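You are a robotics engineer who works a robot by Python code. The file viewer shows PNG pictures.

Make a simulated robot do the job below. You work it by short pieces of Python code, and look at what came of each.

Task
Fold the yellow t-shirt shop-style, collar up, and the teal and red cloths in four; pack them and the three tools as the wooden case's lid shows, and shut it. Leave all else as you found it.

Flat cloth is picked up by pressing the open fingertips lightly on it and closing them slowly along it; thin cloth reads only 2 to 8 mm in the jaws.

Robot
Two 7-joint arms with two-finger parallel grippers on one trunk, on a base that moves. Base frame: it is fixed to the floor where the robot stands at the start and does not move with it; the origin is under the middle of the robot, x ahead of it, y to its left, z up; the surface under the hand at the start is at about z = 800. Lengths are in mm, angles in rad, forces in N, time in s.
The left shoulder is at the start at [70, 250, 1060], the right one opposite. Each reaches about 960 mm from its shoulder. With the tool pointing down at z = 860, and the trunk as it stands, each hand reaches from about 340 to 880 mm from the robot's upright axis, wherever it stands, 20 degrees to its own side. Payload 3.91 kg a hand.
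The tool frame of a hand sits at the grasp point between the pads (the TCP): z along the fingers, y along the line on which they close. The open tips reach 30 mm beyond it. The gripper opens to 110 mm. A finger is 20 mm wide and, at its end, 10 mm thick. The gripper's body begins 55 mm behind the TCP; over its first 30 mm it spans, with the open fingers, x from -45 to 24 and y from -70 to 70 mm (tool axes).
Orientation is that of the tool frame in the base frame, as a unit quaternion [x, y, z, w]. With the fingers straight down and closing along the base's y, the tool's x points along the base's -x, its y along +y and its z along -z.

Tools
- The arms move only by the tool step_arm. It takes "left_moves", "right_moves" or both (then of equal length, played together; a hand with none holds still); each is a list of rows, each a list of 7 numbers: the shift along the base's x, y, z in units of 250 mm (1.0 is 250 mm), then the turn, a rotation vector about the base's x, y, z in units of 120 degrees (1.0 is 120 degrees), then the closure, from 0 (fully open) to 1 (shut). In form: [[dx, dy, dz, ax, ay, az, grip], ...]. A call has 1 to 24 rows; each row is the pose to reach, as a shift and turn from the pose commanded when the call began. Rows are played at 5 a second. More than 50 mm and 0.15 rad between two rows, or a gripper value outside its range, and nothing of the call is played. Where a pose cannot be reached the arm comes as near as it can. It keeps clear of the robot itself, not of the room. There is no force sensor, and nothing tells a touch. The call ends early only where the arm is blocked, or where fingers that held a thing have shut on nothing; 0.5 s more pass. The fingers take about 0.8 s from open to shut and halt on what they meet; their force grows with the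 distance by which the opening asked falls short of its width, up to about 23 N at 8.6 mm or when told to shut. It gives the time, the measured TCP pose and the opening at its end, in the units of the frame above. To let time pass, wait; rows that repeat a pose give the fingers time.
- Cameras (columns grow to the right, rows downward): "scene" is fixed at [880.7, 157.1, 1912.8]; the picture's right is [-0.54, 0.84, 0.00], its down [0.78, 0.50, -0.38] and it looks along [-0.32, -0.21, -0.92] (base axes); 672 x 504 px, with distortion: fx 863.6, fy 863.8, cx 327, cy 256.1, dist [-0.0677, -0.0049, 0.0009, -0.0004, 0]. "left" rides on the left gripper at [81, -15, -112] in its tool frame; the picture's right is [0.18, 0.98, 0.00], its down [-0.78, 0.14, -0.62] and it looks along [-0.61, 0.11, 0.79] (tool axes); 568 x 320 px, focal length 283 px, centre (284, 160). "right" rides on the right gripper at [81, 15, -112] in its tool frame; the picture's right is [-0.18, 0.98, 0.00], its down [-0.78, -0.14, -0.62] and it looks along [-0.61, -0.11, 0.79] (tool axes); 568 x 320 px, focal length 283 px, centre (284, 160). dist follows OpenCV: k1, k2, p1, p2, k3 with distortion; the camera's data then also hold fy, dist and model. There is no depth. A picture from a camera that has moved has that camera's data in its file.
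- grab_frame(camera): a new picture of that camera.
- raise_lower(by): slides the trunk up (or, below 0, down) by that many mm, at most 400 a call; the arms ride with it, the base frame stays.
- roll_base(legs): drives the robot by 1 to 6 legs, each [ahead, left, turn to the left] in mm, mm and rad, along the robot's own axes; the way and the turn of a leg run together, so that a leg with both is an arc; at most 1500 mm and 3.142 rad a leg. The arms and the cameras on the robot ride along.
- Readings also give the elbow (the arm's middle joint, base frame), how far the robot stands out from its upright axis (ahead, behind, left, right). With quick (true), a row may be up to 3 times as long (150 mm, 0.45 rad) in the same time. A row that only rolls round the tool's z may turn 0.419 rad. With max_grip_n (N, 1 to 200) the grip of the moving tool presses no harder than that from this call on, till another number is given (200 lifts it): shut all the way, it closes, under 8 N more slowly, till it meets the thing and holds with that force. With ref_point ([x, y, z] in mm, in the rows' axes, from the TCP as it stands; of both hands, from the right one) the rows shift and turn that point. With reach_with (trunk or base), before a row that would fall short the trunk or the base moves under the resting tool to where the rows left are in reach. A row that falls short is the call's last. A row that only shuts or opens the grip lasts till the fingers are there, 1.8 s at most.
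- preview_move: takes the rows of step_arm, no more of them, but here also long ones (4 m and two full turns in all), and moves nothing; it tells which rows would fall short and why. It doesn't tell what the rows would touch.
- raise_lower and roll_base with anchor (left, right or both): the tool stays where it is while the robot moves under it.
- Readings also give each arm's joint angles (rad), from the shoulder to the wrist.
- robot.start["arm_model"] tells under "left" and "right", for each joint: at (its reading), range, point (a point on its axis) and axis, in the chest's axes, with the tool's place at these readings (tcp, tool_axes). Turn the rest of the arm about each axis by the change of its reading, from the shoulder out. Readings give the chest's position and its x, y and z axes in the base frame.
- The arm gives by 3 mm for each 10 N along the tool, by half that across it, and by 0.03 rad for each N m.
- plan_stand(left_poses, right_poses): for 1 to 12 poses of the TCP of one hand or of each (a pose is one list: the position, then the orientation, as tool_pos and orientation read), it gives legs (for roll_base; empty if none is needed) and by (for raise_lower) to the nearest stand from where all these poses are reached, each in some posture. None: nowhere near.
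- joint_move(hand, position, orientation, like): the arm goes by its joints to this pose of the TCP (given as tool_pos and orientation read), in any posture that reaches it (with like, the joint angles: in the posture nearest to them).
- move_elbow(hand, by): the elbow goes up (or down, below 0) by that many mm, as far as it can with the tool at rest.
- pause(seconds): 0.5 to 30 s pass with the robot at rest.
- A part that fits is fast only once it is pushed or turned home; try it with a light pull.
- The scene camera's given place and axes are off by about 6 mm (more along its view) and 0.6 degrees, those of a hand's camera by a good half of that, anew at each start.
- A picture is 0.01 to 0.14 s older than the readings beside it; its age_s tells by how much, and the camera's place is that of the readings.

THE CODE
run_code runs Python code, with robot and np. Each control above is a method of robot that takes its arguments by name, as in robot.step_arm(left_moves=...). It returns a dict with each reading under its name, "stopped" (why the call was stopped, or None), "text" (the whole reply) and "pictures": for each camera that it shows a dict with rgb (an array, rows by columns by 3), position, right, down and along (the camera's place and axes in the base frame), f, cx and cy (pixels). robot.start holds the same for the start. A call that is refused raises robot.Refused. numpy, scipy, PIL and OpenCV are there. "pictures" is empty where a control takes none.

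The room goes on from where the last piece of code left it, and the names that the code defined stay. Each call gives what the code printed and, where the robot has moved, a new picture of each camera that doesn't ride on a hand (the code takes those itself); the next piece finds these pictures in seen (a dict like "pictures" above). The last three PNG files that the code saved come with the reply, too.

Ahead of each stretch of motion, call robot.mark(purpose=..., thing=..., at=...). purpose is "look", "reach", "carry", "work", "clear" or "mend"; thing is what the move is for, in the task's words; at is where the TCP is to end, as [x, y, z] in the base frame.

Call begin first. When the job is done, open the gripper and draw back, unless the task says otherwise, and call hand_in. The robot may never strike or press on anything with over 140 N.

Request:
begin()

```text
The code runs in /workdir/runs/start0.
t: 0.0
left_tool_pos: [599.8, 245.7, 1000.9]
left_orientation: [-0.004, 1.0, 0.0, -0.001]
left_gripper_width: 110.1
left_joint angles: [1.864, 0.794, -1.634, 1.686, 1.791, -1.691, 0.906]
left_elbow: [352.0, 520.9, 1144.0]
right_tool_pos: [434.9, -243.9, 966.5]
right_orientation: [-0.002, 1.0, 0.0, -0.004]
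right_gripper_width: 110.1
right_joint angles: [1.765, 1.026, -1.487, 2.231, -1.332, 1.705, -1.92]
right_elbow: [290.0, -582.0, 1105.1]
trunk travel left (down, up): [-495.0, 445.0]
robot x, y, heading: [-2.2, -0.9, -0.002]
stands out: [650.0, 290.0, 600.0, 650.0]
chest position: [3.8, -0.2, 1059.6]
chest axes: [[1.0, 0.0, -0.0037], [0.0, 1.0, 0.0002], [0.0037, -0.0002, 1.0]]
at 0 s; pictures: scene
```

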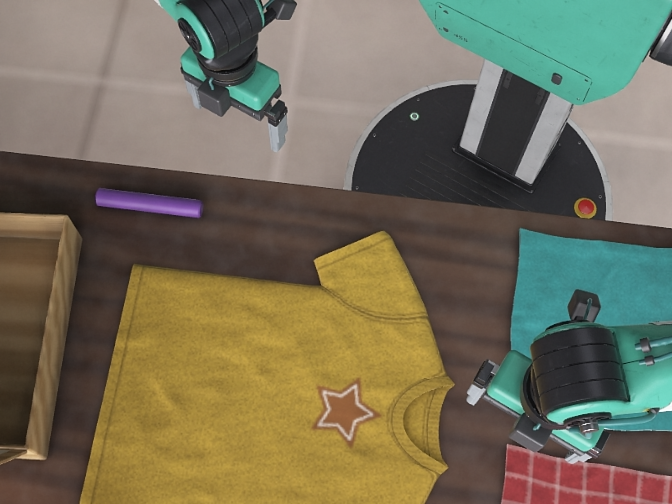

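```python
from PIL import Image
import json
print(robot.start.keys())
print(robot.start['text'])
print(json.dumps(robot.start['arm_model'],default=str))
def save(p,name,scale=1):
    im=Image.fromarray(np.array(p['rgb']).astype(np.uint8))
    if scale!=1: im=im.resize((int(im.width*scale),int(im.height*scale)),Image.LANCZOS)
    im.save(name)
P={}
for c in ['scene','left','right']:
    r=robot.grab_frame(camera=c)
    p=r['pictures'][c];P[c+'0']=p
    print({k:v for k,v in p.items() if k!='rgb'})
    save(p,c+'0.png',2)
```

```text
dict_keys(['stopped', 'text', 't', 'left_tool_pos', 'left_orientation', 'left_gripper_width', 'left_joint angles', 'left_elbow', 'right_tool_pos', 'right_orientation', 'right_gripper_width', 'right_joint angles', 'right_elbow', 'trunk travel left (down, up)', 'robot x, y, heading', 'stands out', 'chest position', 'chest axes', 'pictures', 'arm_model'])
t: 0.0
left_tool_pos: [599.8, 245.7, 1000.9]
left_orientation: [-0.004, 1.0, 0.0, -0.001]
left_gripper_width: 110.1
left_joint angles: [1.864, 0.794, -1.634, 1.686, 1.791, -1.691, 0.906]
left_elbow: [352.0, 520.9, 1144.0]
right_tool_pos: [434.9, -243.9, 966.5]
right_orientation: [-0.002, 1.0, 0.0, -0.004]
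right_gripper_width: 110.1
right_joint angles: [1.765, 1.026, -1.487, 2.231, -1.332, 1.705, -1.92]
right_elbow: [290.0, -582.0, 1105.1]
trunk travel left (down, up): [-495.0, 445.0]
robot x, y, heading: [-2.2, -0.9, -0.002]
stands out: [650.0, 290.0, 600.0, 650.0]
chest position: [3.8, -0.2, 1059.6]
chest axes: [[1.0, 0.0, -0.0037], [0.0, 1.0, 0.0002], [0.0037, -0.0002, 1.0]]
{"left": {"at": [1.86419, 0.79395, -1.63293, 1.68669, 1.79088, -1.6907, 0.9067], "range": [[-1.15192, 2.96706], [-0.40143, 2.56563], [-2.56563, 2.56563], [0.03491, 2.51327], [-2.86234, 2.86234], [-2.00713, 2.00713], [-3.00197, 3.00197]], "point": [[66.1, 174.6, 0.5], [66.1, 250.2, 0.5], [146.5, 335.8, 25.1], [348.2, 521.5, 85.5], [436.1, 442.0, 104.7], [591.3, 246.4, 135.9], [591.6, 246.3, 80.9]], "axis": [[0.0, -1.0, 0.0002], [-0.2926, 0.0002, 0.9562], [-0.6703, -0.7132, -0.205], [0.2497, 0.0434, -0.9673], [-0.6166, 0.7774, -0.1243], [-0.7832, -0.6218, -0.0043], [-0.0063, 0.0011, 1.0]], "slides": [false, false, false, false, false, false, false], "tcp": [592.5, 246.2, -54.1], "tool_axes": [[-1.0, -0.0069, -0.0063], [-0.0069, 1.0, -0.0011], [0.0063, -0.0011, -1.0]]}, "right": {"at": [1.76505, 1.02538, -1.48789, 2.23088, -1.33238, 1.70519, -1.91969], "range": [[-1.15192, 2.96706], [-0.40143, 2.56563], [-2.56563, 2.56563], [0.03491, 2.51327], [-2.86234, 2.86234], [-2.00713, 2.00713], [-3.00197, 3.00197]], "point": [[66.1, -174.2, 0.6], [66.1, -249.8, 0.6], [127.1, -352.4, 12.9], [285.9, -581.4, 46.4], [343.7, -478.2, 66.9], [428.0, -243.5, 100.6], [428.0, -243.5, 45.6]], "axis": [[0.0, -1.0, 0.0002], [0.1966, -0.0002, -0.9805], [0.5086, -0.8549, 0.1021], [-0.2654, -0.0428, 0.9632], [0.3351, 0.9326, 0.1338], [-0.9411, 0.338, 0.001], [-0.001, 0.0001, -1.0]], "slides": [false, false, false, false, false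, false, false], "tcp": [427.8, -243.5, -89.4], "tool_axes": [[-1.0, -0.0041, 0.001], [-0.0041, 1.0, 0.0001], [-0.001, 0.0001, -1.0]]}}
{'position': array([ 880.7,  157.1, 1912.8]), 'right': array([-0.5448,  0.8386,  0.    ]), 'down': array([ 0.7751,  0.5036, -0.3816]), 'along': array([-0.32  , -0.2079, -0.9243]), 'f': 863.6, 'cx': 327.0, 'cy': 256.1, 'fy': 863.8, 'dist': array([-0.0677, -0.0049,  0.0009, -0.0004,  0.    ]), 'model': 'radial', 'age_s': 0.115}
{'position': array([ 519.5,  229.8, 1112.9]), 'right': array([-0.1841,  0.9829, -0.001 ]), 'down': array([0.775 , 0.1458, 0.6149]), 'along': array([ 0.6046,  0.1124, -0.7886]), 'f': 283.4, 'cx': 284.0, 'cy': 160.0, 'age_s': 0.112}
{'position': array([ 354.6, -228.8, 1078.6]), 'right': array([ 0.1749,  0.9846, -0.001 ]), 'down': array([ 0.7808, -0.1381,  0.6095]), 'along': array([ 0.5999, -0.1074, -0.7929]), 'f': 283.4, 'cx': 284.0, 'cy': 160.0, 'age_s': 0.124}
at 0 s; pictures: scene0.png, left0.png, right0.png
```

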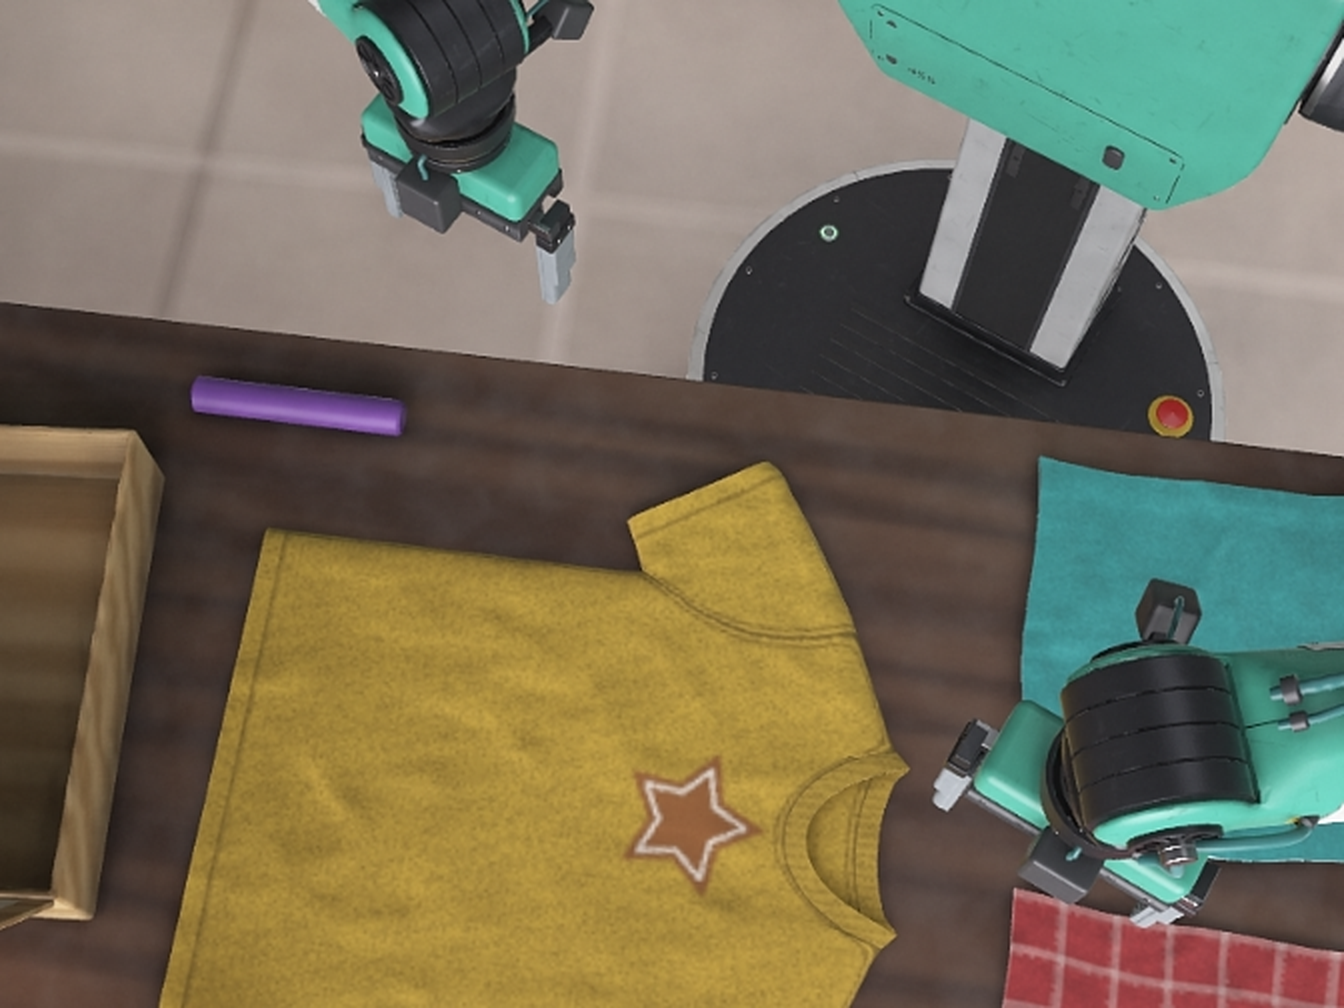

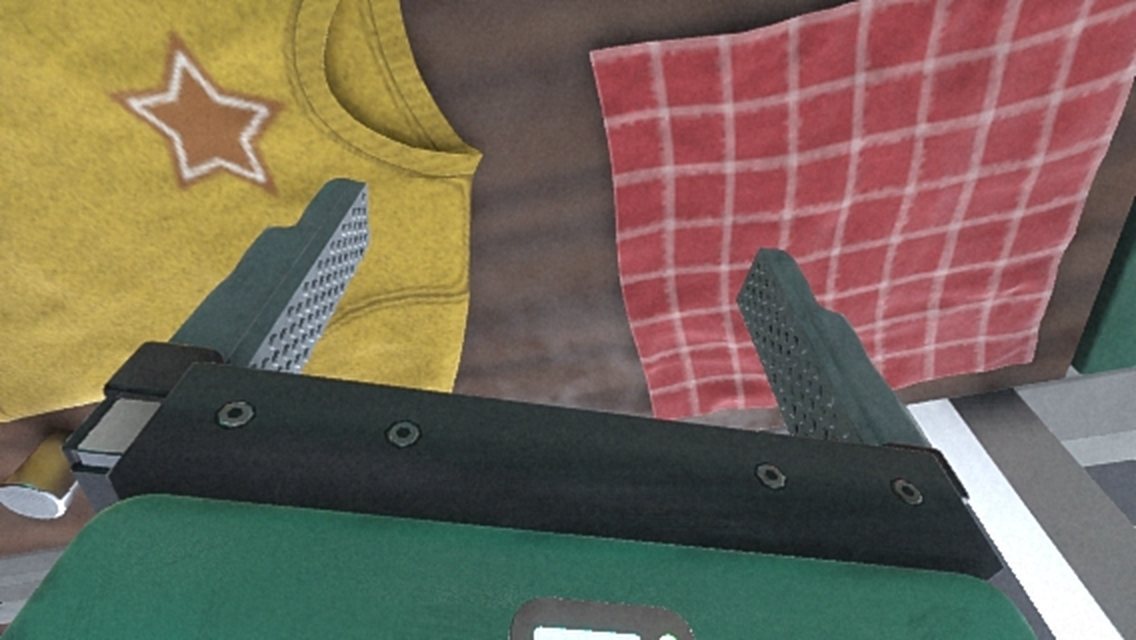

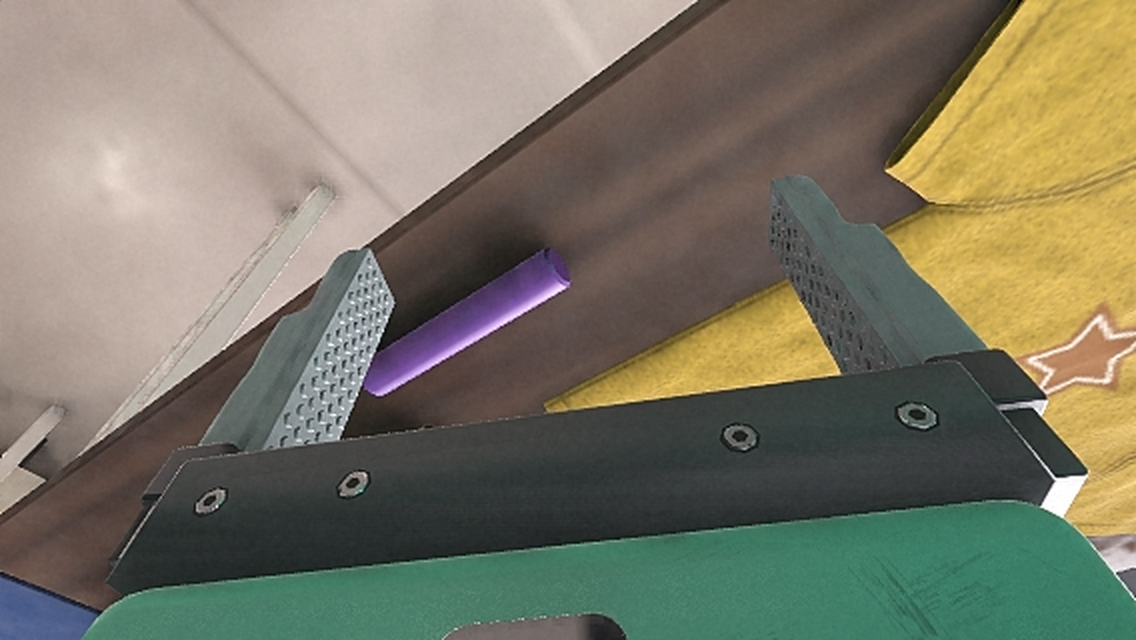

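```python
import cv2
from scipy.spatial.transform import Rotation as Rot
def Kd(p):
    K=np.array([[p['f'],0,p['cx']],[0,p.get('fy',p['f']),p['cy']],[0,0,1.]])
    return K,np.array(p.get('dist',np.zeros(5)),float)
def Rc(p):
    M=np.array([p['right'],p['down'],p['along']],float)
    u,s,vt=np.linalg.svd(M); return u@vt
def ray(p,uv):
    K,d=Kd(p); n=cv2.undistortPoints(np.array(uv,float).reshape(-1,1,2),K,d).reshape(-1,2)
    v=np.c_[n,np.ones(len(n))]@Rc(p)
    return v/np.linalg.norm(v,axis=1,keepdims=True)
def unp(p,uv,z=800):
    v=ray(p,uv); o=np.array(p['position'],float)
    t=(z-o[2])/v[:,2]
    r=o+v*t[:,None]
    return r[0] if np.ndim(uv)==1 else r
def proj(p,X):
    X=np.array(X,float); s=X.shape
    Y=(X.reshape(-1,3)-p['position'])@Rc(p).T
    K,d=Kd(p)
    x=Y[:,0]/Y[:,2];y=Y[:,1]/Y[:,2];r2=x*x+y*y
    k=1+d[0]*r2+d[1]*r2*r2
    xd=x*k+2*d[2]*x*y+d[3]*(r2+2*x*x); yd=y*k+d[2]*(r2+2*y*y)+2*d[3]*x*y
    uv=np.c_[K[0,0]*xd+K[0,2],K[1,1]*yd+K[1,2]]
    uv[(Y[:,2]<=1)|(r2>3)]=-1e4
    return uv.reshape(s[:-1]+(2,))
def tri(obs):
    A=np.zeros((3,3));b=np.zeros(3)
    for p,uv in obs:
        v=ray(p,uv)[0];M=np.eye(3)-np.outer(v,v);A+=M;b+=M@p['position']
    X=np.linalg.solve(A,b)
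    return X,[np.round(proj(p,X)-uv,1) for p,uv in obs]
e=unp(P['scene0'],[[0,151],[345,190],[672,229]]);print(e, np.degrees(np.arctan2(*(e[2]-e[0])[1::-1])))
s=P['scene0']
for n,uv in dict(hemN=[133,264.5],hemF=[80,504],pitN=[321,286],slN1=[314,259],slN2=[386,231],shN=[428,317],colN=[455,385],colF=[448,470],teal=[520,228.5],red=[507,444],caseN=[67,215],caseF=[47,459],pur1=[96,197],pur2=[202,209]).items(): print(n,unp(s,uv).round(0))
```

```text
[[ 618.23150806 -592.42008667  800.        ]
 [ 394.95649707 -127.55258425  800.        ]
 [ 191.45590658  297.45109099  800.        ]] 115.62202991382561
hemN [ 653. -313.  800.]
hemF [ 948. -170.  800.]
pitN [537. -76. 800.]
slN1 [ 509. -106.  800.]
slN2 [418. -44. 800.]
shN [496.  70. 800.]
colN [558. 148. 800.]
colF [658. 196. 800.]
teal [311. 113. 800.]
red [588. 243. 800.]
caseN [ 645. -440.  800.]
caseF [ 927. -241.  800.]
pur1 [ 600. -423.  800.]
pur2 [ 532. -283.  800.]
at 0 s; pictures: none, as the robot has not moved
```

```python
TH=np.radians(25.6)
U=np.array([np.cos(TH),np.sin(TH),0]);V=np.array([-np.sin(TH),np.cos(TH),0]);Z=np.array([0,0,1.])
RT=np.c_[U,V,Z]
def T2B(t): return np.array(t,float)@RT.T
def B2T(b): return np.array(b,float)@RT
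def unt(p,uv,z=800): return B2T(unp(p,uv,z))
def ortho(p,u0=250,u1=1150,v0=-1000,v1=600,z=800,s=0.8,grid=100,name=None):
    # picture: up = +u, left = +v
    H=int((u1-u0)*s);W=int((v1-v0)*s)
    uu=u1-(np.arange(H)+.5)/s; vv=v1-(np.arange(W)+.5)/s
    G=np.stack([uu[:,None]+0*vv[None],vv[None]+0*uu[:,None],np.full((H,W),z)],-1)
    m=proj(p,T2B(G)).astype(np.float32)
    im=cv2.remap(np.array(p['rgb']).astype(np.uint8),m[...,0],m[...,1],cv2.INTER_CUBIC)
    if grid:
        ov=im.copy()
        for u in range(int(np.ceil(u0/grid)*grid),int(u1)+1,grid):
            y=int(round((u1-u)*s-.5));cv2.line(ov,(0,y),(W,y),(255,255,255),1)
        for v in range(int(np.ceil(v0/grid)*grid),int(v1)+1,grid):
            x=int(round((v1-v)*s-.5));cv2.line(ov,(x,0),(x,H),(255,255,255),1)
        im=cv2.addWeighted(im,.7,ov,.3,0)
        for u in range(int(np.ceil(u0/grid)*grid),int(u1)+1,grid):
            y=int((u1-u)*s);cv2.putText(im,str(u),(2,y-2),0,.4,(0,255,255),1)
        for v in range(int(np.ceil(v0/grid)*grid),int(v1)+1,grid):
            x=int((v1-v)*s);cv2.putText(im,str(v),(x+2,12),0,.4,(0,255,255),1)
    if name: Image.fromarray(im).save(name)
    return im
for c in ['scene','left','right']: ortho(P[c+'0'],name='o_'+c+'.png',u1=1250)
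for n,uv in dict(hemN=[133,264.5],hemF=[80,504],pitN=[321,286],slN1=[314,259],slN2=[386,231],shN=[428,317],colN=[455,385],colF=[448,470],teal=[520,228.5],red=[507,444],caseN=[67,215],caseF=[47,459],pur1=[96,197],pur2=[202,209]).items(): print(n,unt(s,uv).round(0))
```

```text
hemN [ 454. -564.  800.]
hemF [ 781. -563.  800.]
pitN [ 452. -301.  800.]
slN1 [ 413. -315.  800.]
slN2 [ 358. -220.  800.]
shN [ 477. -151.  800.]
colN [ 567. -107.  800.]
colF [ 678. -108.  800.]
teal [329. -32. 800.]
red [636. -35. 800.]
caseN [ 391. -675.  800.]
caseF [ 732. -618.  800.]
pur1 [ 358. -640.  800.]
pur2 [ 357. -485.  800.]
at 0 s; pictures: o_scene.png, o_left.png, o_right.png
```

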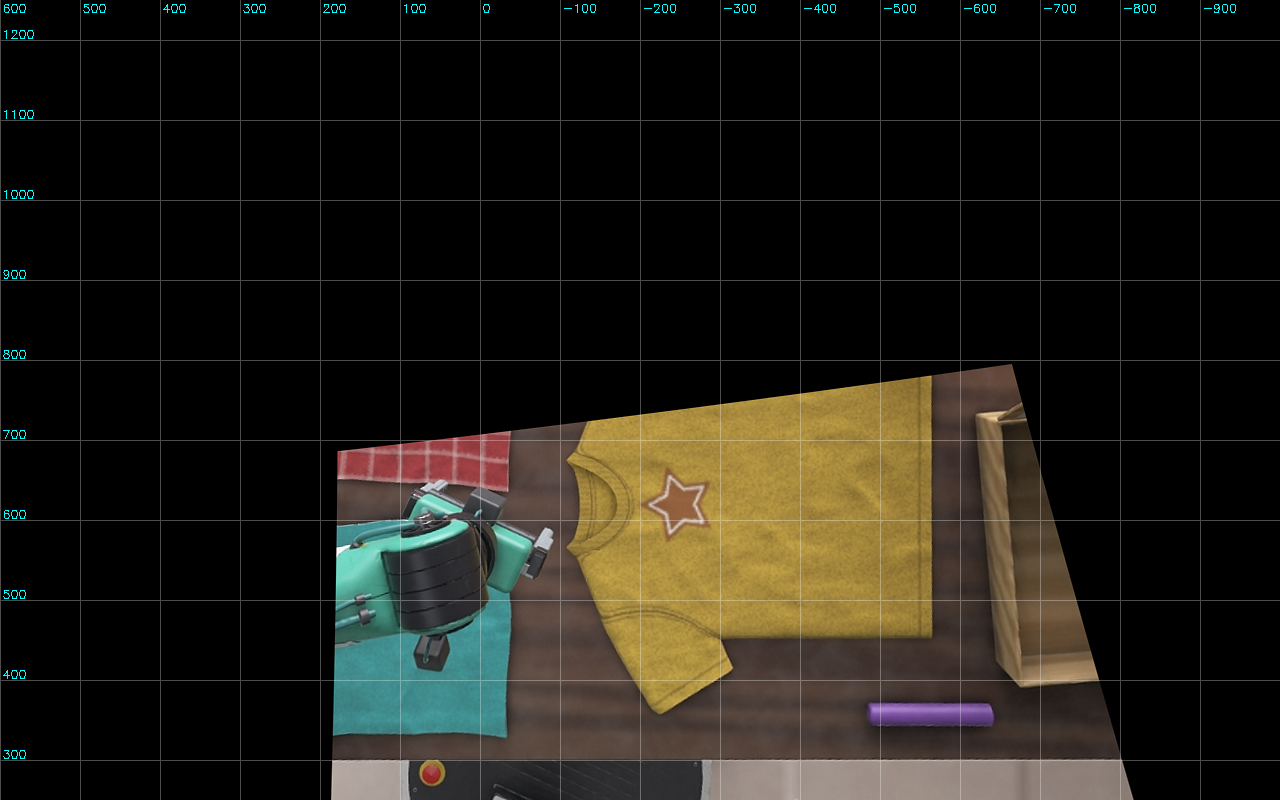

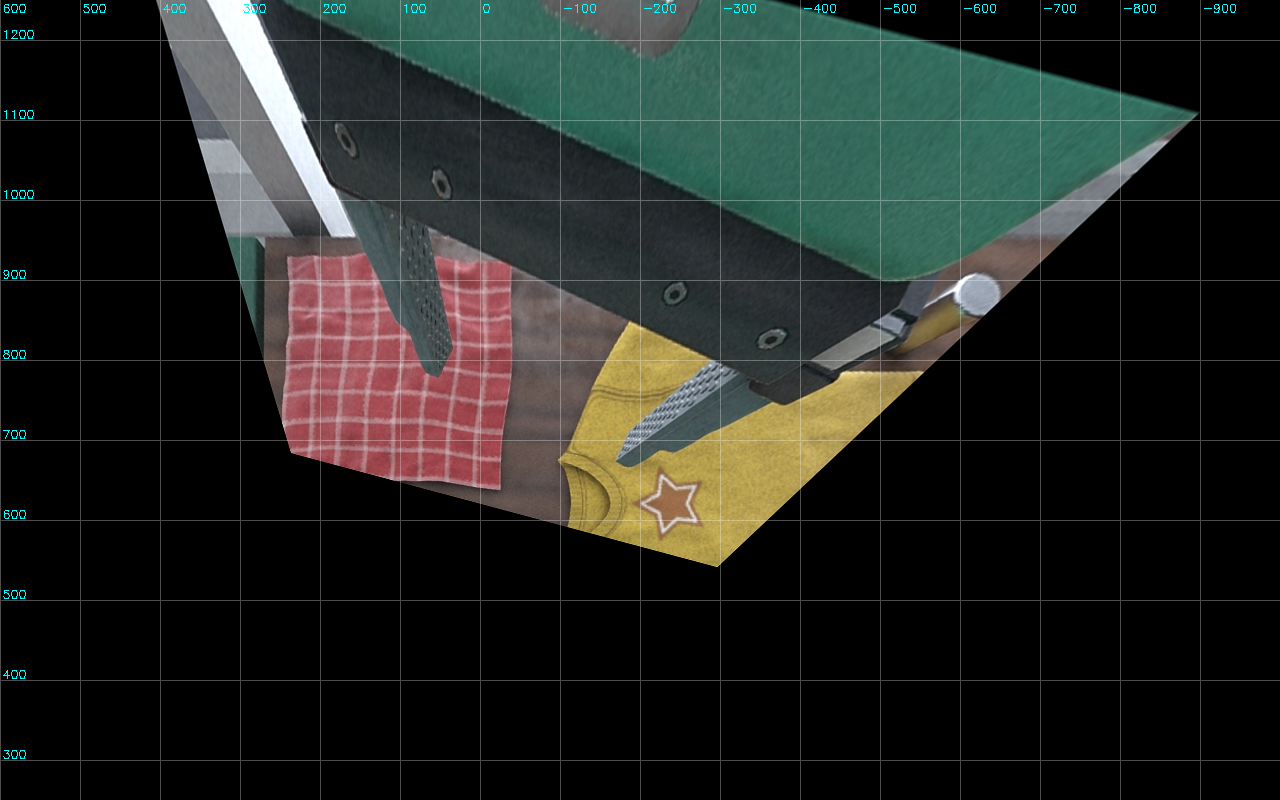

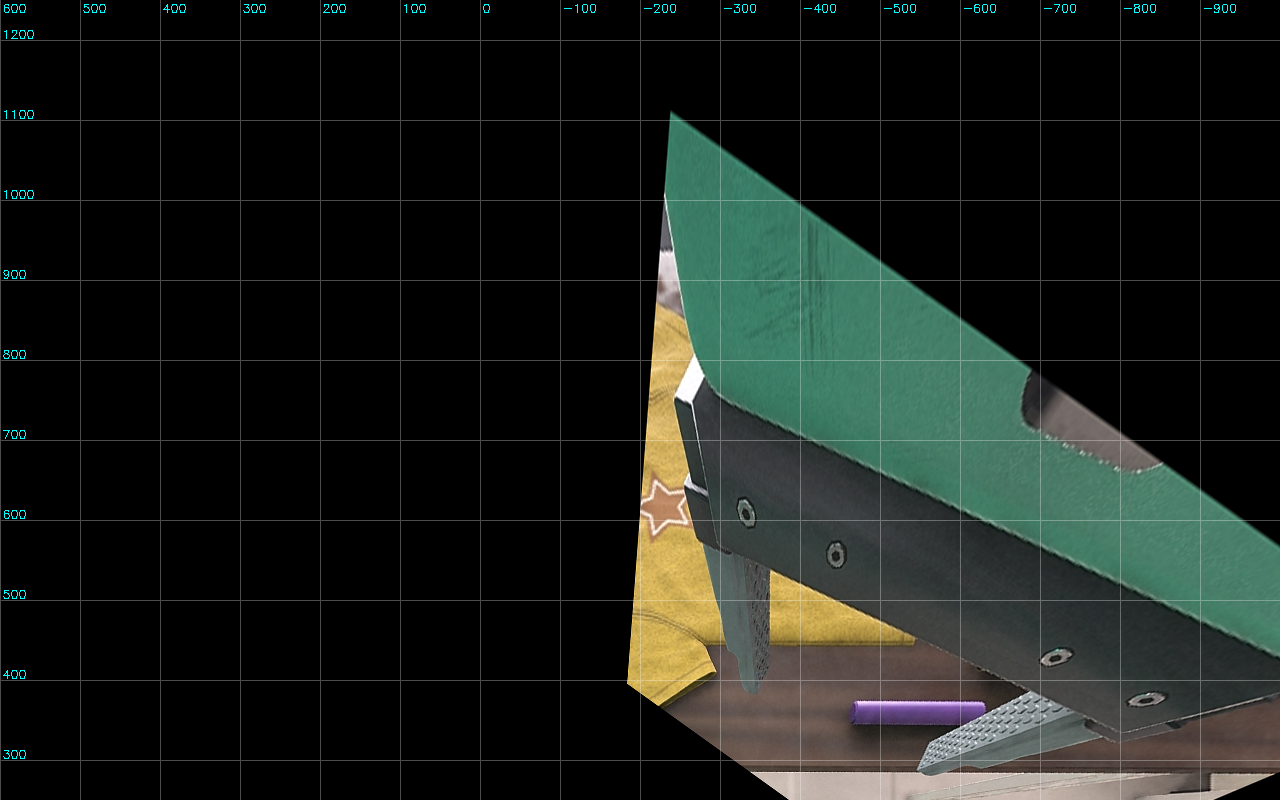

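```python
from scipy.spatial.transform import Slerp
R0=Rot.from_matrix(np.array([[-1,0,0],[0,1,0],[0,0,-1.]]))
def ori(yaw=0,tilt=0,roll=0):
    # yaw about z in table axes; tilt>0: tips point to the hand's front; roll>0: tips point to the hand's left
    return Rot.from_euler('z',TH+np.radians(yaw))*Rot.from_euler('y',-np.radians(tilt))*Rot.from_euler('x',np.radians(roll))*R0
last=dict(robot.start)
cmd={}
def sync(r=None,hands=('left','right')):
    r=r or last
    for h in hands:
        g=cmd[h][2] if h in cmd else 0.
        cmd[h]=(B2T(r[h+'_tool_pos']),Rot.from_quat(r[h+'_orientation']),g)
sync()
def G(w): return float(np.clip(1-w/110.,0,1))
def status(r=None):
    r=r or last
    for h in ('left','right'):
        p=B2T(r[h+'_tool_pos']);Rm=Rot.from_quat(r[h+'_orientation'])
        e=(Rot.from_euler('z',-TH)*Rm*R0.inv()).as_euler('ZYX',degrees=True)*[1,-1,1]
        print(h,'T',p.round(1),'ypr',e.round(1),'w',r[h+'_gripper_width'],'err',(p-cmd[h][0]).round(1),'q',np.round(r[h+'_joint angles'],2),'elb',B2T(r[h+'_elbow']).round(0))
    b=r['robot x, y, heading'];print('t',r['t'],'base T',B2T([b[0],b[1],0])[:2].round(0),'hd',round(np.degrees(b[2]-TH),1),'chest z',r['chest position'][2],'stopped',r['stopped'])
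def rows_of(h,seq,c=None):
    p0,Ra,_=c or cmd[h]
    return [list(map(float,np.r_[T2B(p-p0)/250,(Rb*Ra.inv()).as_rotvec()/np.radians(120),g])) for p,Rb,g in seq]
def play(L=None,R=None,verbose=True,**kw):
    global last
    n=max(len(L or []),len(R or []))
    if L and len(L)<n: L=L+[L[-1]]*(n-len(L))
    if R and len(R)<n: R=R+[R[-1]]*(n-len(R))
    k=int(np.ceil(n/24)); cuts=np.linspace(0,n,k+1).round().astype(int)
    for a,b in zip(cuts[:-1],cuts[1:]):
        args={}
        if L: args['left_moves']=rows_of('left',L[a:b])
        if R: args['right_moves']=rows_of('right',R[a:b])
        r=robot.step_arm(**args,**kw); last=r
        if L: cmd['left']=L[b-1]
        if R: cmd['right']=R[b-1]
        if r['stopped']:
            print('STOPPED',r['text']); status(); sync(r,[h for h,s_ in (('left',L),('right',R)) if s_]); return False
    if verbose: status()
    return True
def W(p=None,R=None,g=None): return (None if p is None else np.array(p,float),R,g)
def fill(c,wps):
    out=[c]
    for w in wps:
        w=W(*w); out.append(tuple(out[-1][i] if w[i] is None else w[i] for i in range(3)))
    return out
def path(c,wps,step=40,astep=.125,n=None,blend=0,ease=True):
    # polyline through waypoints, corners rounded by blend mm; returns rows
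    if isinstance(c,str): c=cmd[c]
    pts=fill(c,wps)
    Pp=np.array([p[0] for p in pts]);gs=np.array([p[2] for p in pts])
    d=np.linalg.norm(np.diff(Pp,axis=0),axis=1)/step
    a=np.array([(pts[i+1][1]*pts[i][1].inv()).magnitude() for i in range(len(pts)-1)])/astep
    c_=np.maximum(np.maximum(d,a),1e-3); S=np.r_[0,np.cumsum(c_)]
    N=n or max(1,int(np.ceil(S[-1]+(1 if ease and S[-1]>2 else 0))))
    t=np.arange(1,N+1)/N
    if ease and N>3:
        w=np.ones(N);w[0]=w[-1]=.5;t=np.cumsum(w)/w.sum()
    s=np.clip(t*S[-1],0,S[-1])
    sl=Slerp(S,Rot.concatenate([p[1] for p in pts]))
    def pos(x): return np.array([np.interp(x,S,Pp[:,k]) for k in range(3)]).T
    out=[]
    for x in s:
        if blend:
            b=min(blend/step,x,S[-1]-x); p=pos(np.linspace(x-b,x+b,11)).mean(0)
        else: p=pos(x)
        out.append((p,sl(x),float(np.interp(x,S,gs))))
    return out
def both(lw,rw,**kw):
    n=kw.pop('n',None) or max(len(path('left',lw,**kw)),len(path('right',rw,**kw)))
    return path('left',lw,n=n,**kw),path('right',rw,n=n,**kw)
def prev(L=None,R=None):
    args={}
    def thin(s_):
        if len(s_)<=24: return s_
        return [s_[i] for i in np.linspace(0,len(s_)-1,24).round().astype(int)]
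    if L: args['left_moves']=rows_of('left',thin(L))
    if R: args['right_moves']=rows_of('right',thin(R))
    r=robot.preview_move(**args); print(r['text']); return r
def mark(purpose,thing,at): robot.mark(purpose=purpose,thing=thing,at=[float(x) for x in T2B(at)])
def snap(c,name=None,scale=2):
    p=robot.grab_frame(camera=c)['pictures'][c]
    if name:
        P[name]=p
        im=Image.fromarray(np.array(p['rgb']).astype(np.uint8))
        im=im.resize((int(im.width*scale),int(im.height*scale)),Image.LANCZOS)
        im.save(name+'.png')
    return p
status()
Rr=path('right',[([400,-560,1200],ori(-25,15))])
print(len(Rr)); r=prev(R=Rr); print(r.keys())
```

```text
left T [ 647.1  -37.6 1000.9] ypr [-25.1  -0.1   0. ] w 110.1 err [0. 0. 0.] q [ 1.86  0.79 -1.63  1.69  1.79 -1.69  0.91] elb [ 543.  318. 1144.]
right T [ 286.8 -407.9  966.5] ypr [-25.4  -0.5   0. ] w 110.1 err [0. 0. 0.] q [ 1.76  1.03 -1.49  2.23 -1.33  1.7  -1.92] elb [  10. -650. 1105.]
t 0.0 base T [-2.  0.] hd -25.7 chest z 1059.6 stopped None
9
every row is in reach
dict_keys(['stopped', 'text', 'every row is in reach', 'pictures'])
at 0 s; pictures: scene
```

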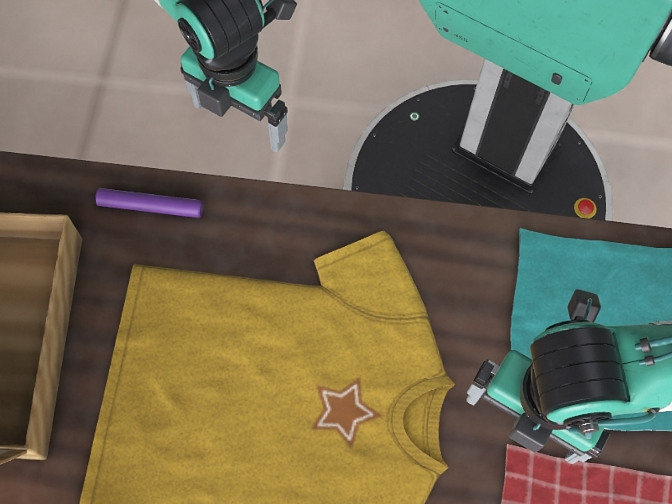

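```python
mark('look',"wooden case's lid",[420,-620,1180])
Rr=path('right',[([420,-620,1180],ori(-22,25))])
play(R=Rr)
p=snap('right','r1',2.5)
```

```text
left T [ 646.8  -37.5 1001.1] ypr [-25.1  -0.1   0. ] w 110.1 err [-0.3  0.1  0.2] q [ 1.86  0.8  -1.63  1.69  1.79 -1.69  0.91] elb [ 543.  319. 1144.]
right T [ 419.7 -619.5 1181. ] ypr [-22.3  25.   -0. ] w 110.1 err [-0.3  0.5  1. ] q [ 1.96  0.94 -1.35  1.51 -1.59  1.74 -2.62] elb [  30. -636. 1161.]
t 3.2 base T [-2.  0.] hd -25.7 chest z 1060.1 stopped None
at 3 s; pictures: scene, r1.png
```

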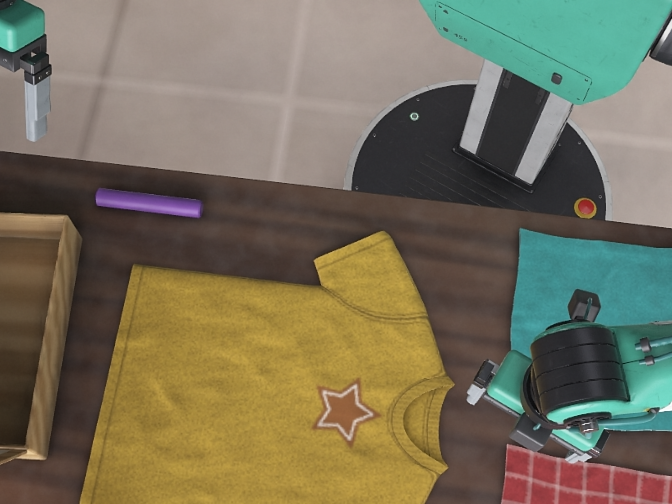

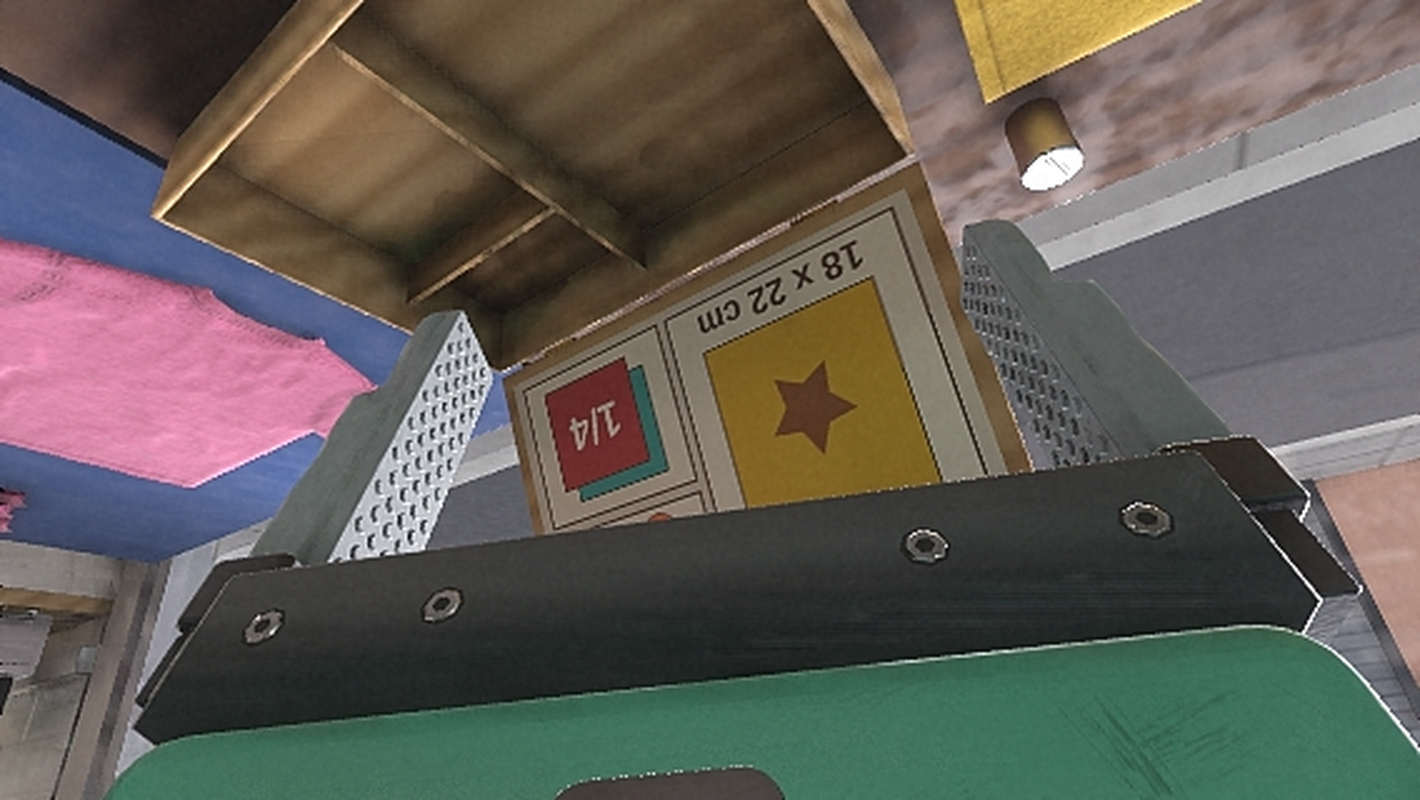

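```python
mark('look',"wooden case's lid",[500,-720,1190])
Rr=path('right',[([500,-720,1190],ori(-15,50))])
prev(R=Rr)
play(R=Rr)
p=snap('right','r2',2.5)
def rot180(name):
    Image.open(name+'.png').rotate(180).save(name+'.png')
rot180('r2')
```

```text
every row is in reach
left T [ 646.6  -37.5 1001.2] ypr [-25.1  -0.1   0. ] w 110.1 err [-0.5  0.1  0.3] q [ 1.87  0.79 -1.63  1.69  1.79 -1.69  0.91] elb [ 542.  318. 1143.]
right T [ 498.9 -719.9 1190.9] ypr [-15.1  50.1   0.3] w 110.1 err [-1.1  0.1  0.9] q [ 1.84  0.95 -1.29  1.31 -1.7   1.23 -2.96] elb [  35. -641. 1131.]
t 4.8 base T [-2.  0.] hd -25.7 chest z 1058.5 stopped None
at 5 s; pictures: scene, r2.png
```

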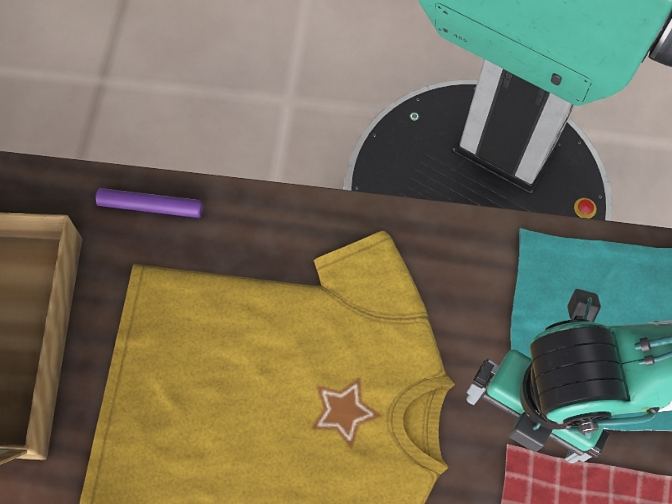

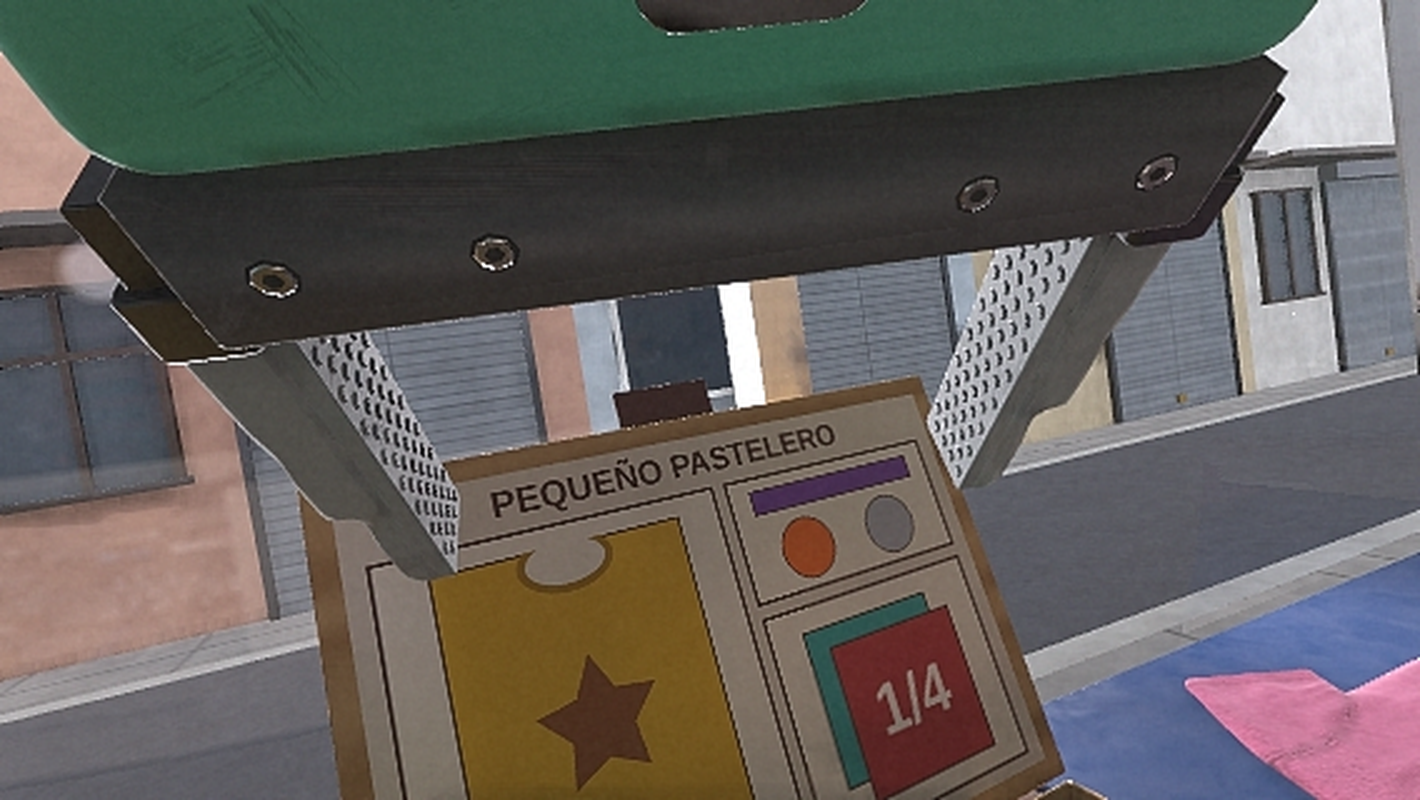

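```python
ortho(P['r1'],u0=250,u1=1150,v0=-1600,v1=-300,z=800,s=1,name='o1.png')
ortho(P['r1'],u0=350,u1=850,v0=-1250,v1=-550,z=878,s=2,grid=50,name='o2.png')
im=Image.fromarray(P['r1']['rgb'].astype(np.uint8)).crop((370,10,470,100)).resize((900,810),Image.LANCZOS).rotate(180);im.save('c.png')
```

```text
at 5 s; pictures: o1.png, o2.png, c.png
```

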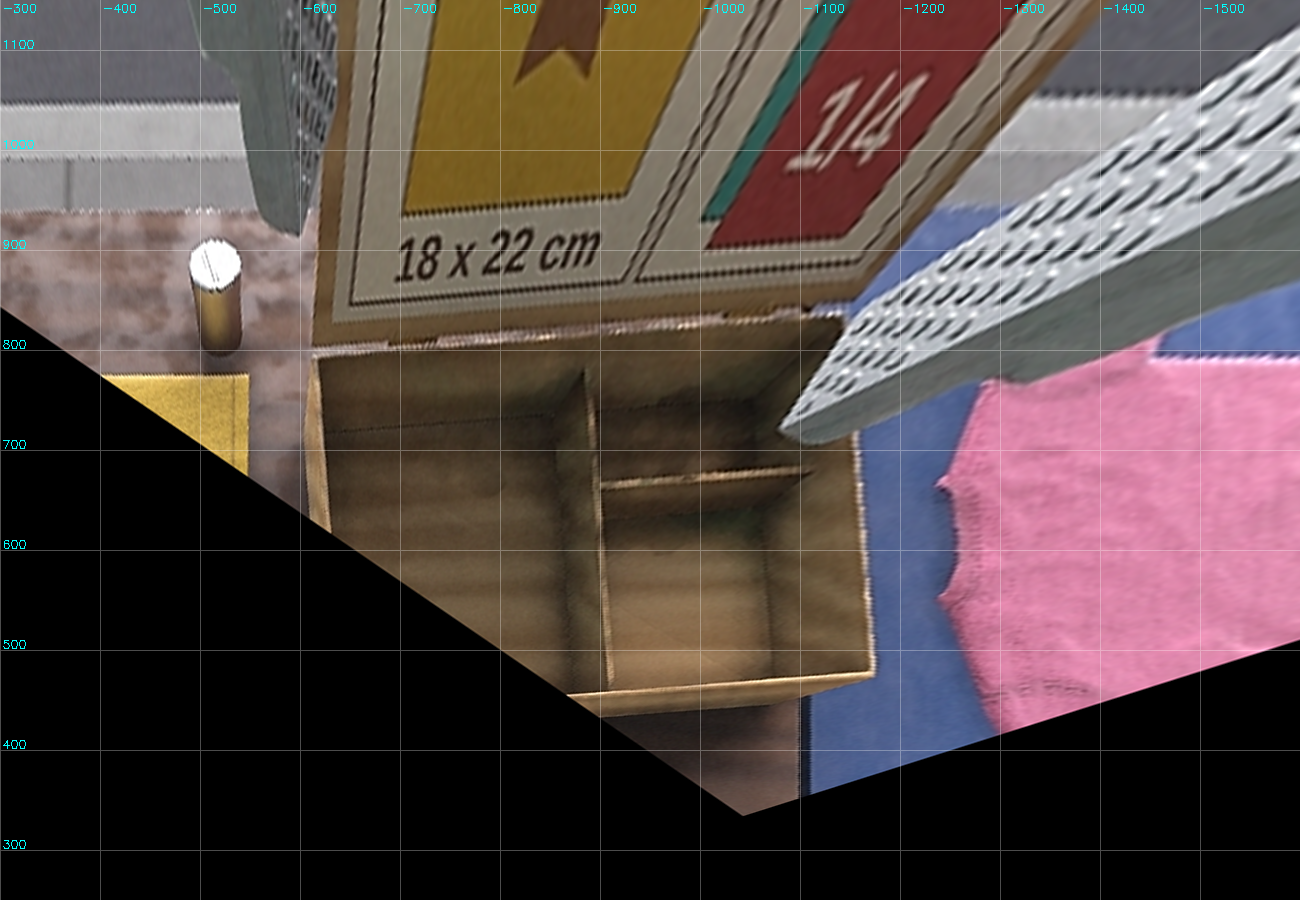

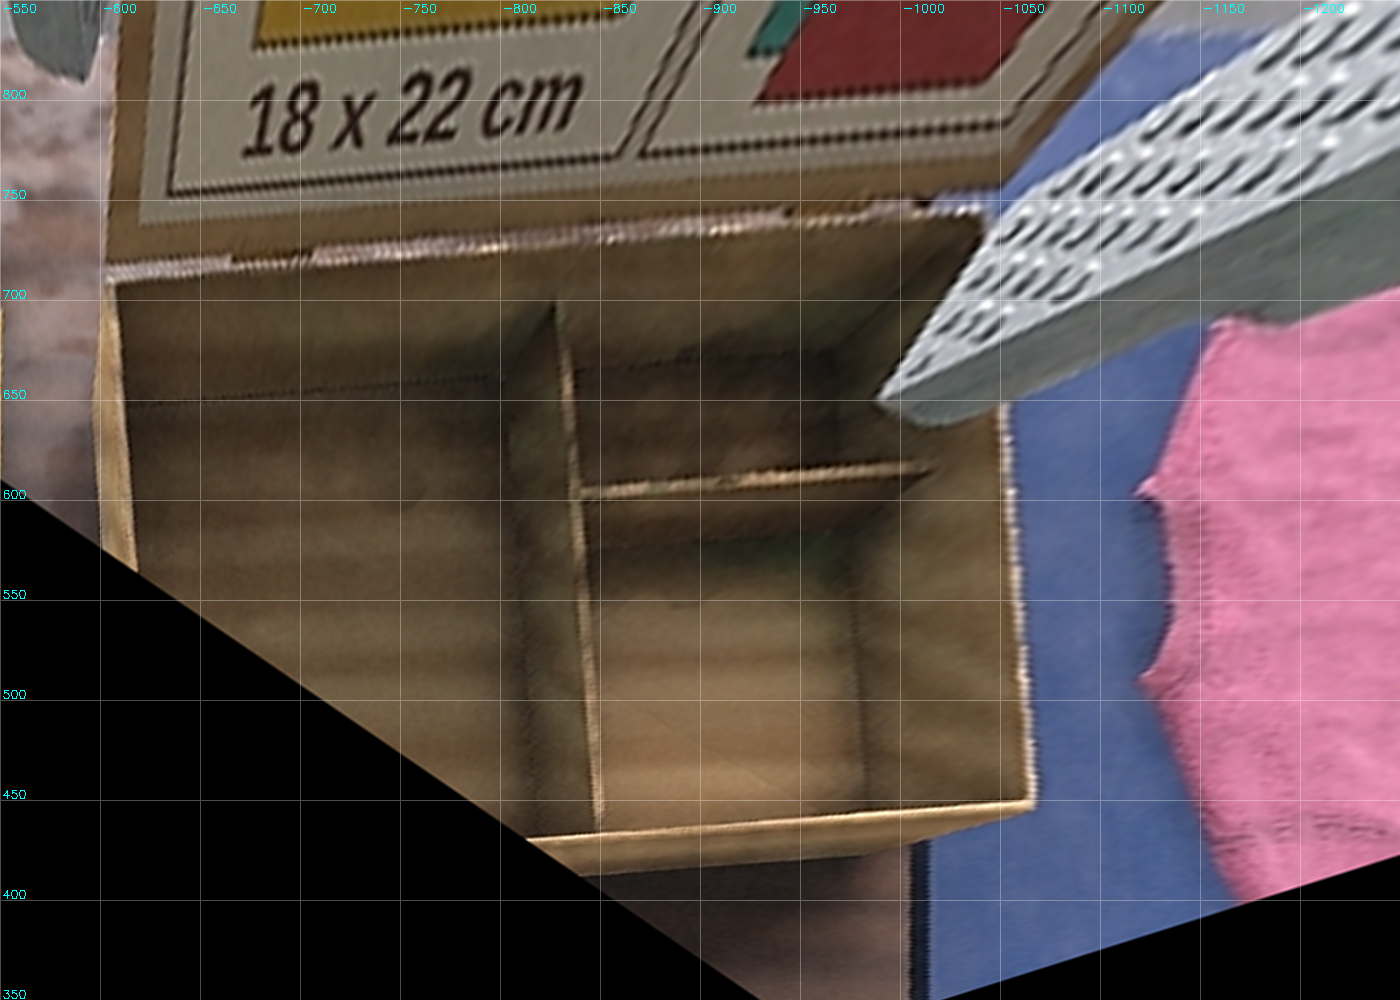

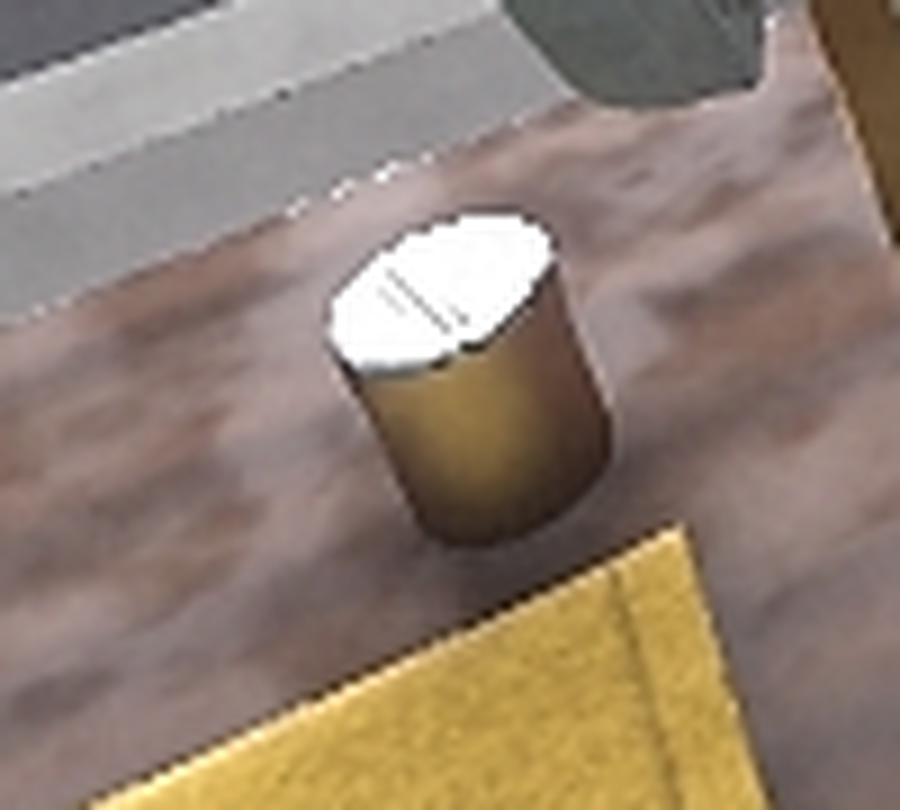

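```python
from scipy.optimize import least_squares
s=P['scene0']
def sym(a,b):
    a=np.array(a)/2-.25;b=np.array(b)/2-.25
    f=lambda x: np.r_[proj(s,[x[0],-x[1],x[2]])-a,proj(s,[x[0],x[1],x[2]])-b]
    r=least_squares(f,[100,100,800]);return r.x.round(0),r.fun.round(1)
print('panel',sym((882,48),(1168,195)),sym((880,18),(1172,165)))
print('column',sym((905,298),(1063,385)))
print('chest corner',sym((885,76),(1150,210)))
print('tool',tri([(P['left0'],(17,250)),(P['r1'],(421,67.5))]))
print(B2T(tri([(P['left0'],(17,250)),(P['r1'],(421,67.5))])[0]))
for n,uv in dict(red1=(295,25),red2=(327,209),red3=(516,181)).items(): print(n,unt(P['left0'],uv).round(0))
r=robot.plan_stand(left_poses=[list(T2B([915,230,830]))+list(ori(0).as_quat()),list(T2B([345,230,830]))+list(ori(0).as_quat())],right_poses=[list(T2B([915,-20,830]))+list(ori(0).as_quat()),list(T2B([345,-20,830]))+list(ori(0).as_quat())]);print(r['text'])
Image.fromarray(s['rgb'].astype(np.uint8)).crop((330,0,672,250)).resize((1368,1000),Image.LANCZOS).save('c.png')
```

```text
panel (array([207., 104., 995.]), array([ 0.2, -0.4, -0.2,  0.4])) (array([ 229.,  100., 1053.]), array([ 0.4, -0.8, -0.4,  0.8]))
column (array([ 76.,  84., 491.]), array([ 0.1, -0.1, -0.1,  0.1]))
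chest corner (array([207.,  98., 971.]), array([ 0.5, -1. , -0.5,  1. ]))
tool (array([ 971.11892264, -110.27478166,  848.67173818]), [array([ 0.2, -1.8]), array([0.3, 1.3])])
[ 828.13846984 -519.05603181  848.67173818]
red1 [637. -25. 800.]
red2 [918. -39. 800.]
red3 [930. 242. 800.]
legs: None
by: None
at 5 s; pictures: scene, c.png
```

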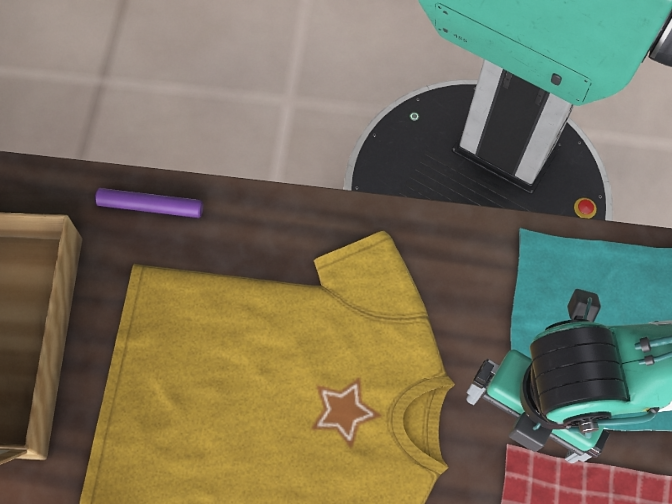

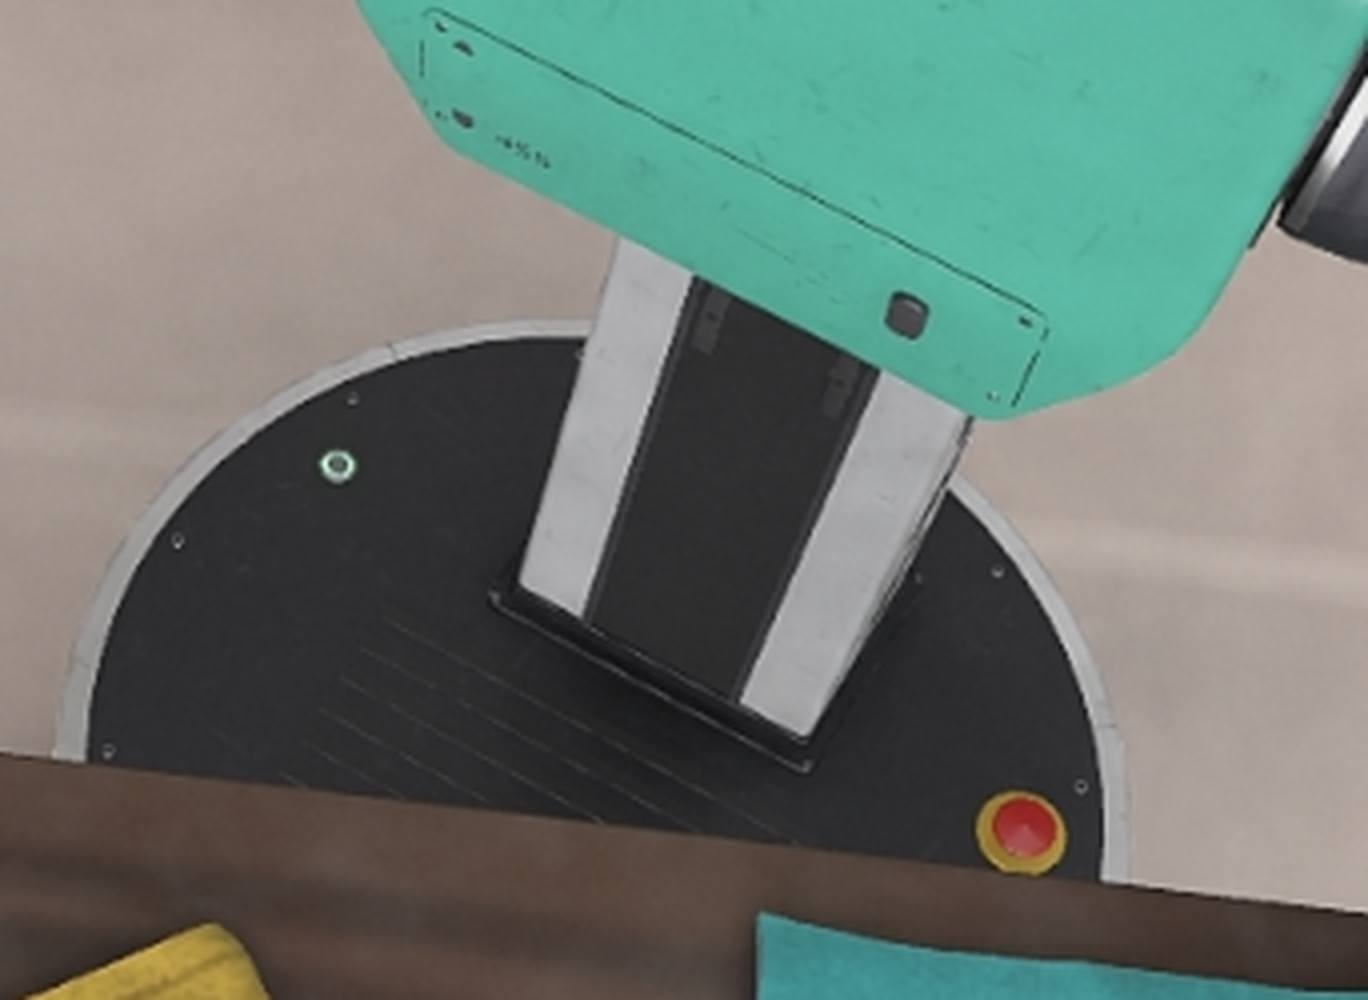

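```python
print(unt(P['right0'],[[162,95],[28,205]],0).round(0))
print(unt(P['right0'],[[45,222]],770).round(0))
Image.fromarray(P['right0']['rgb'].astype(np.uint8)).crop((0,60,220,310)).resize((880,1000),Image.LANCZOS).save('c.png')
```

```text
[[  332. -1054.     0.]
 [  330. -2164.     0.]]
[[ 288. -895.  770.]]
at 5 s; pictures: c.png
```

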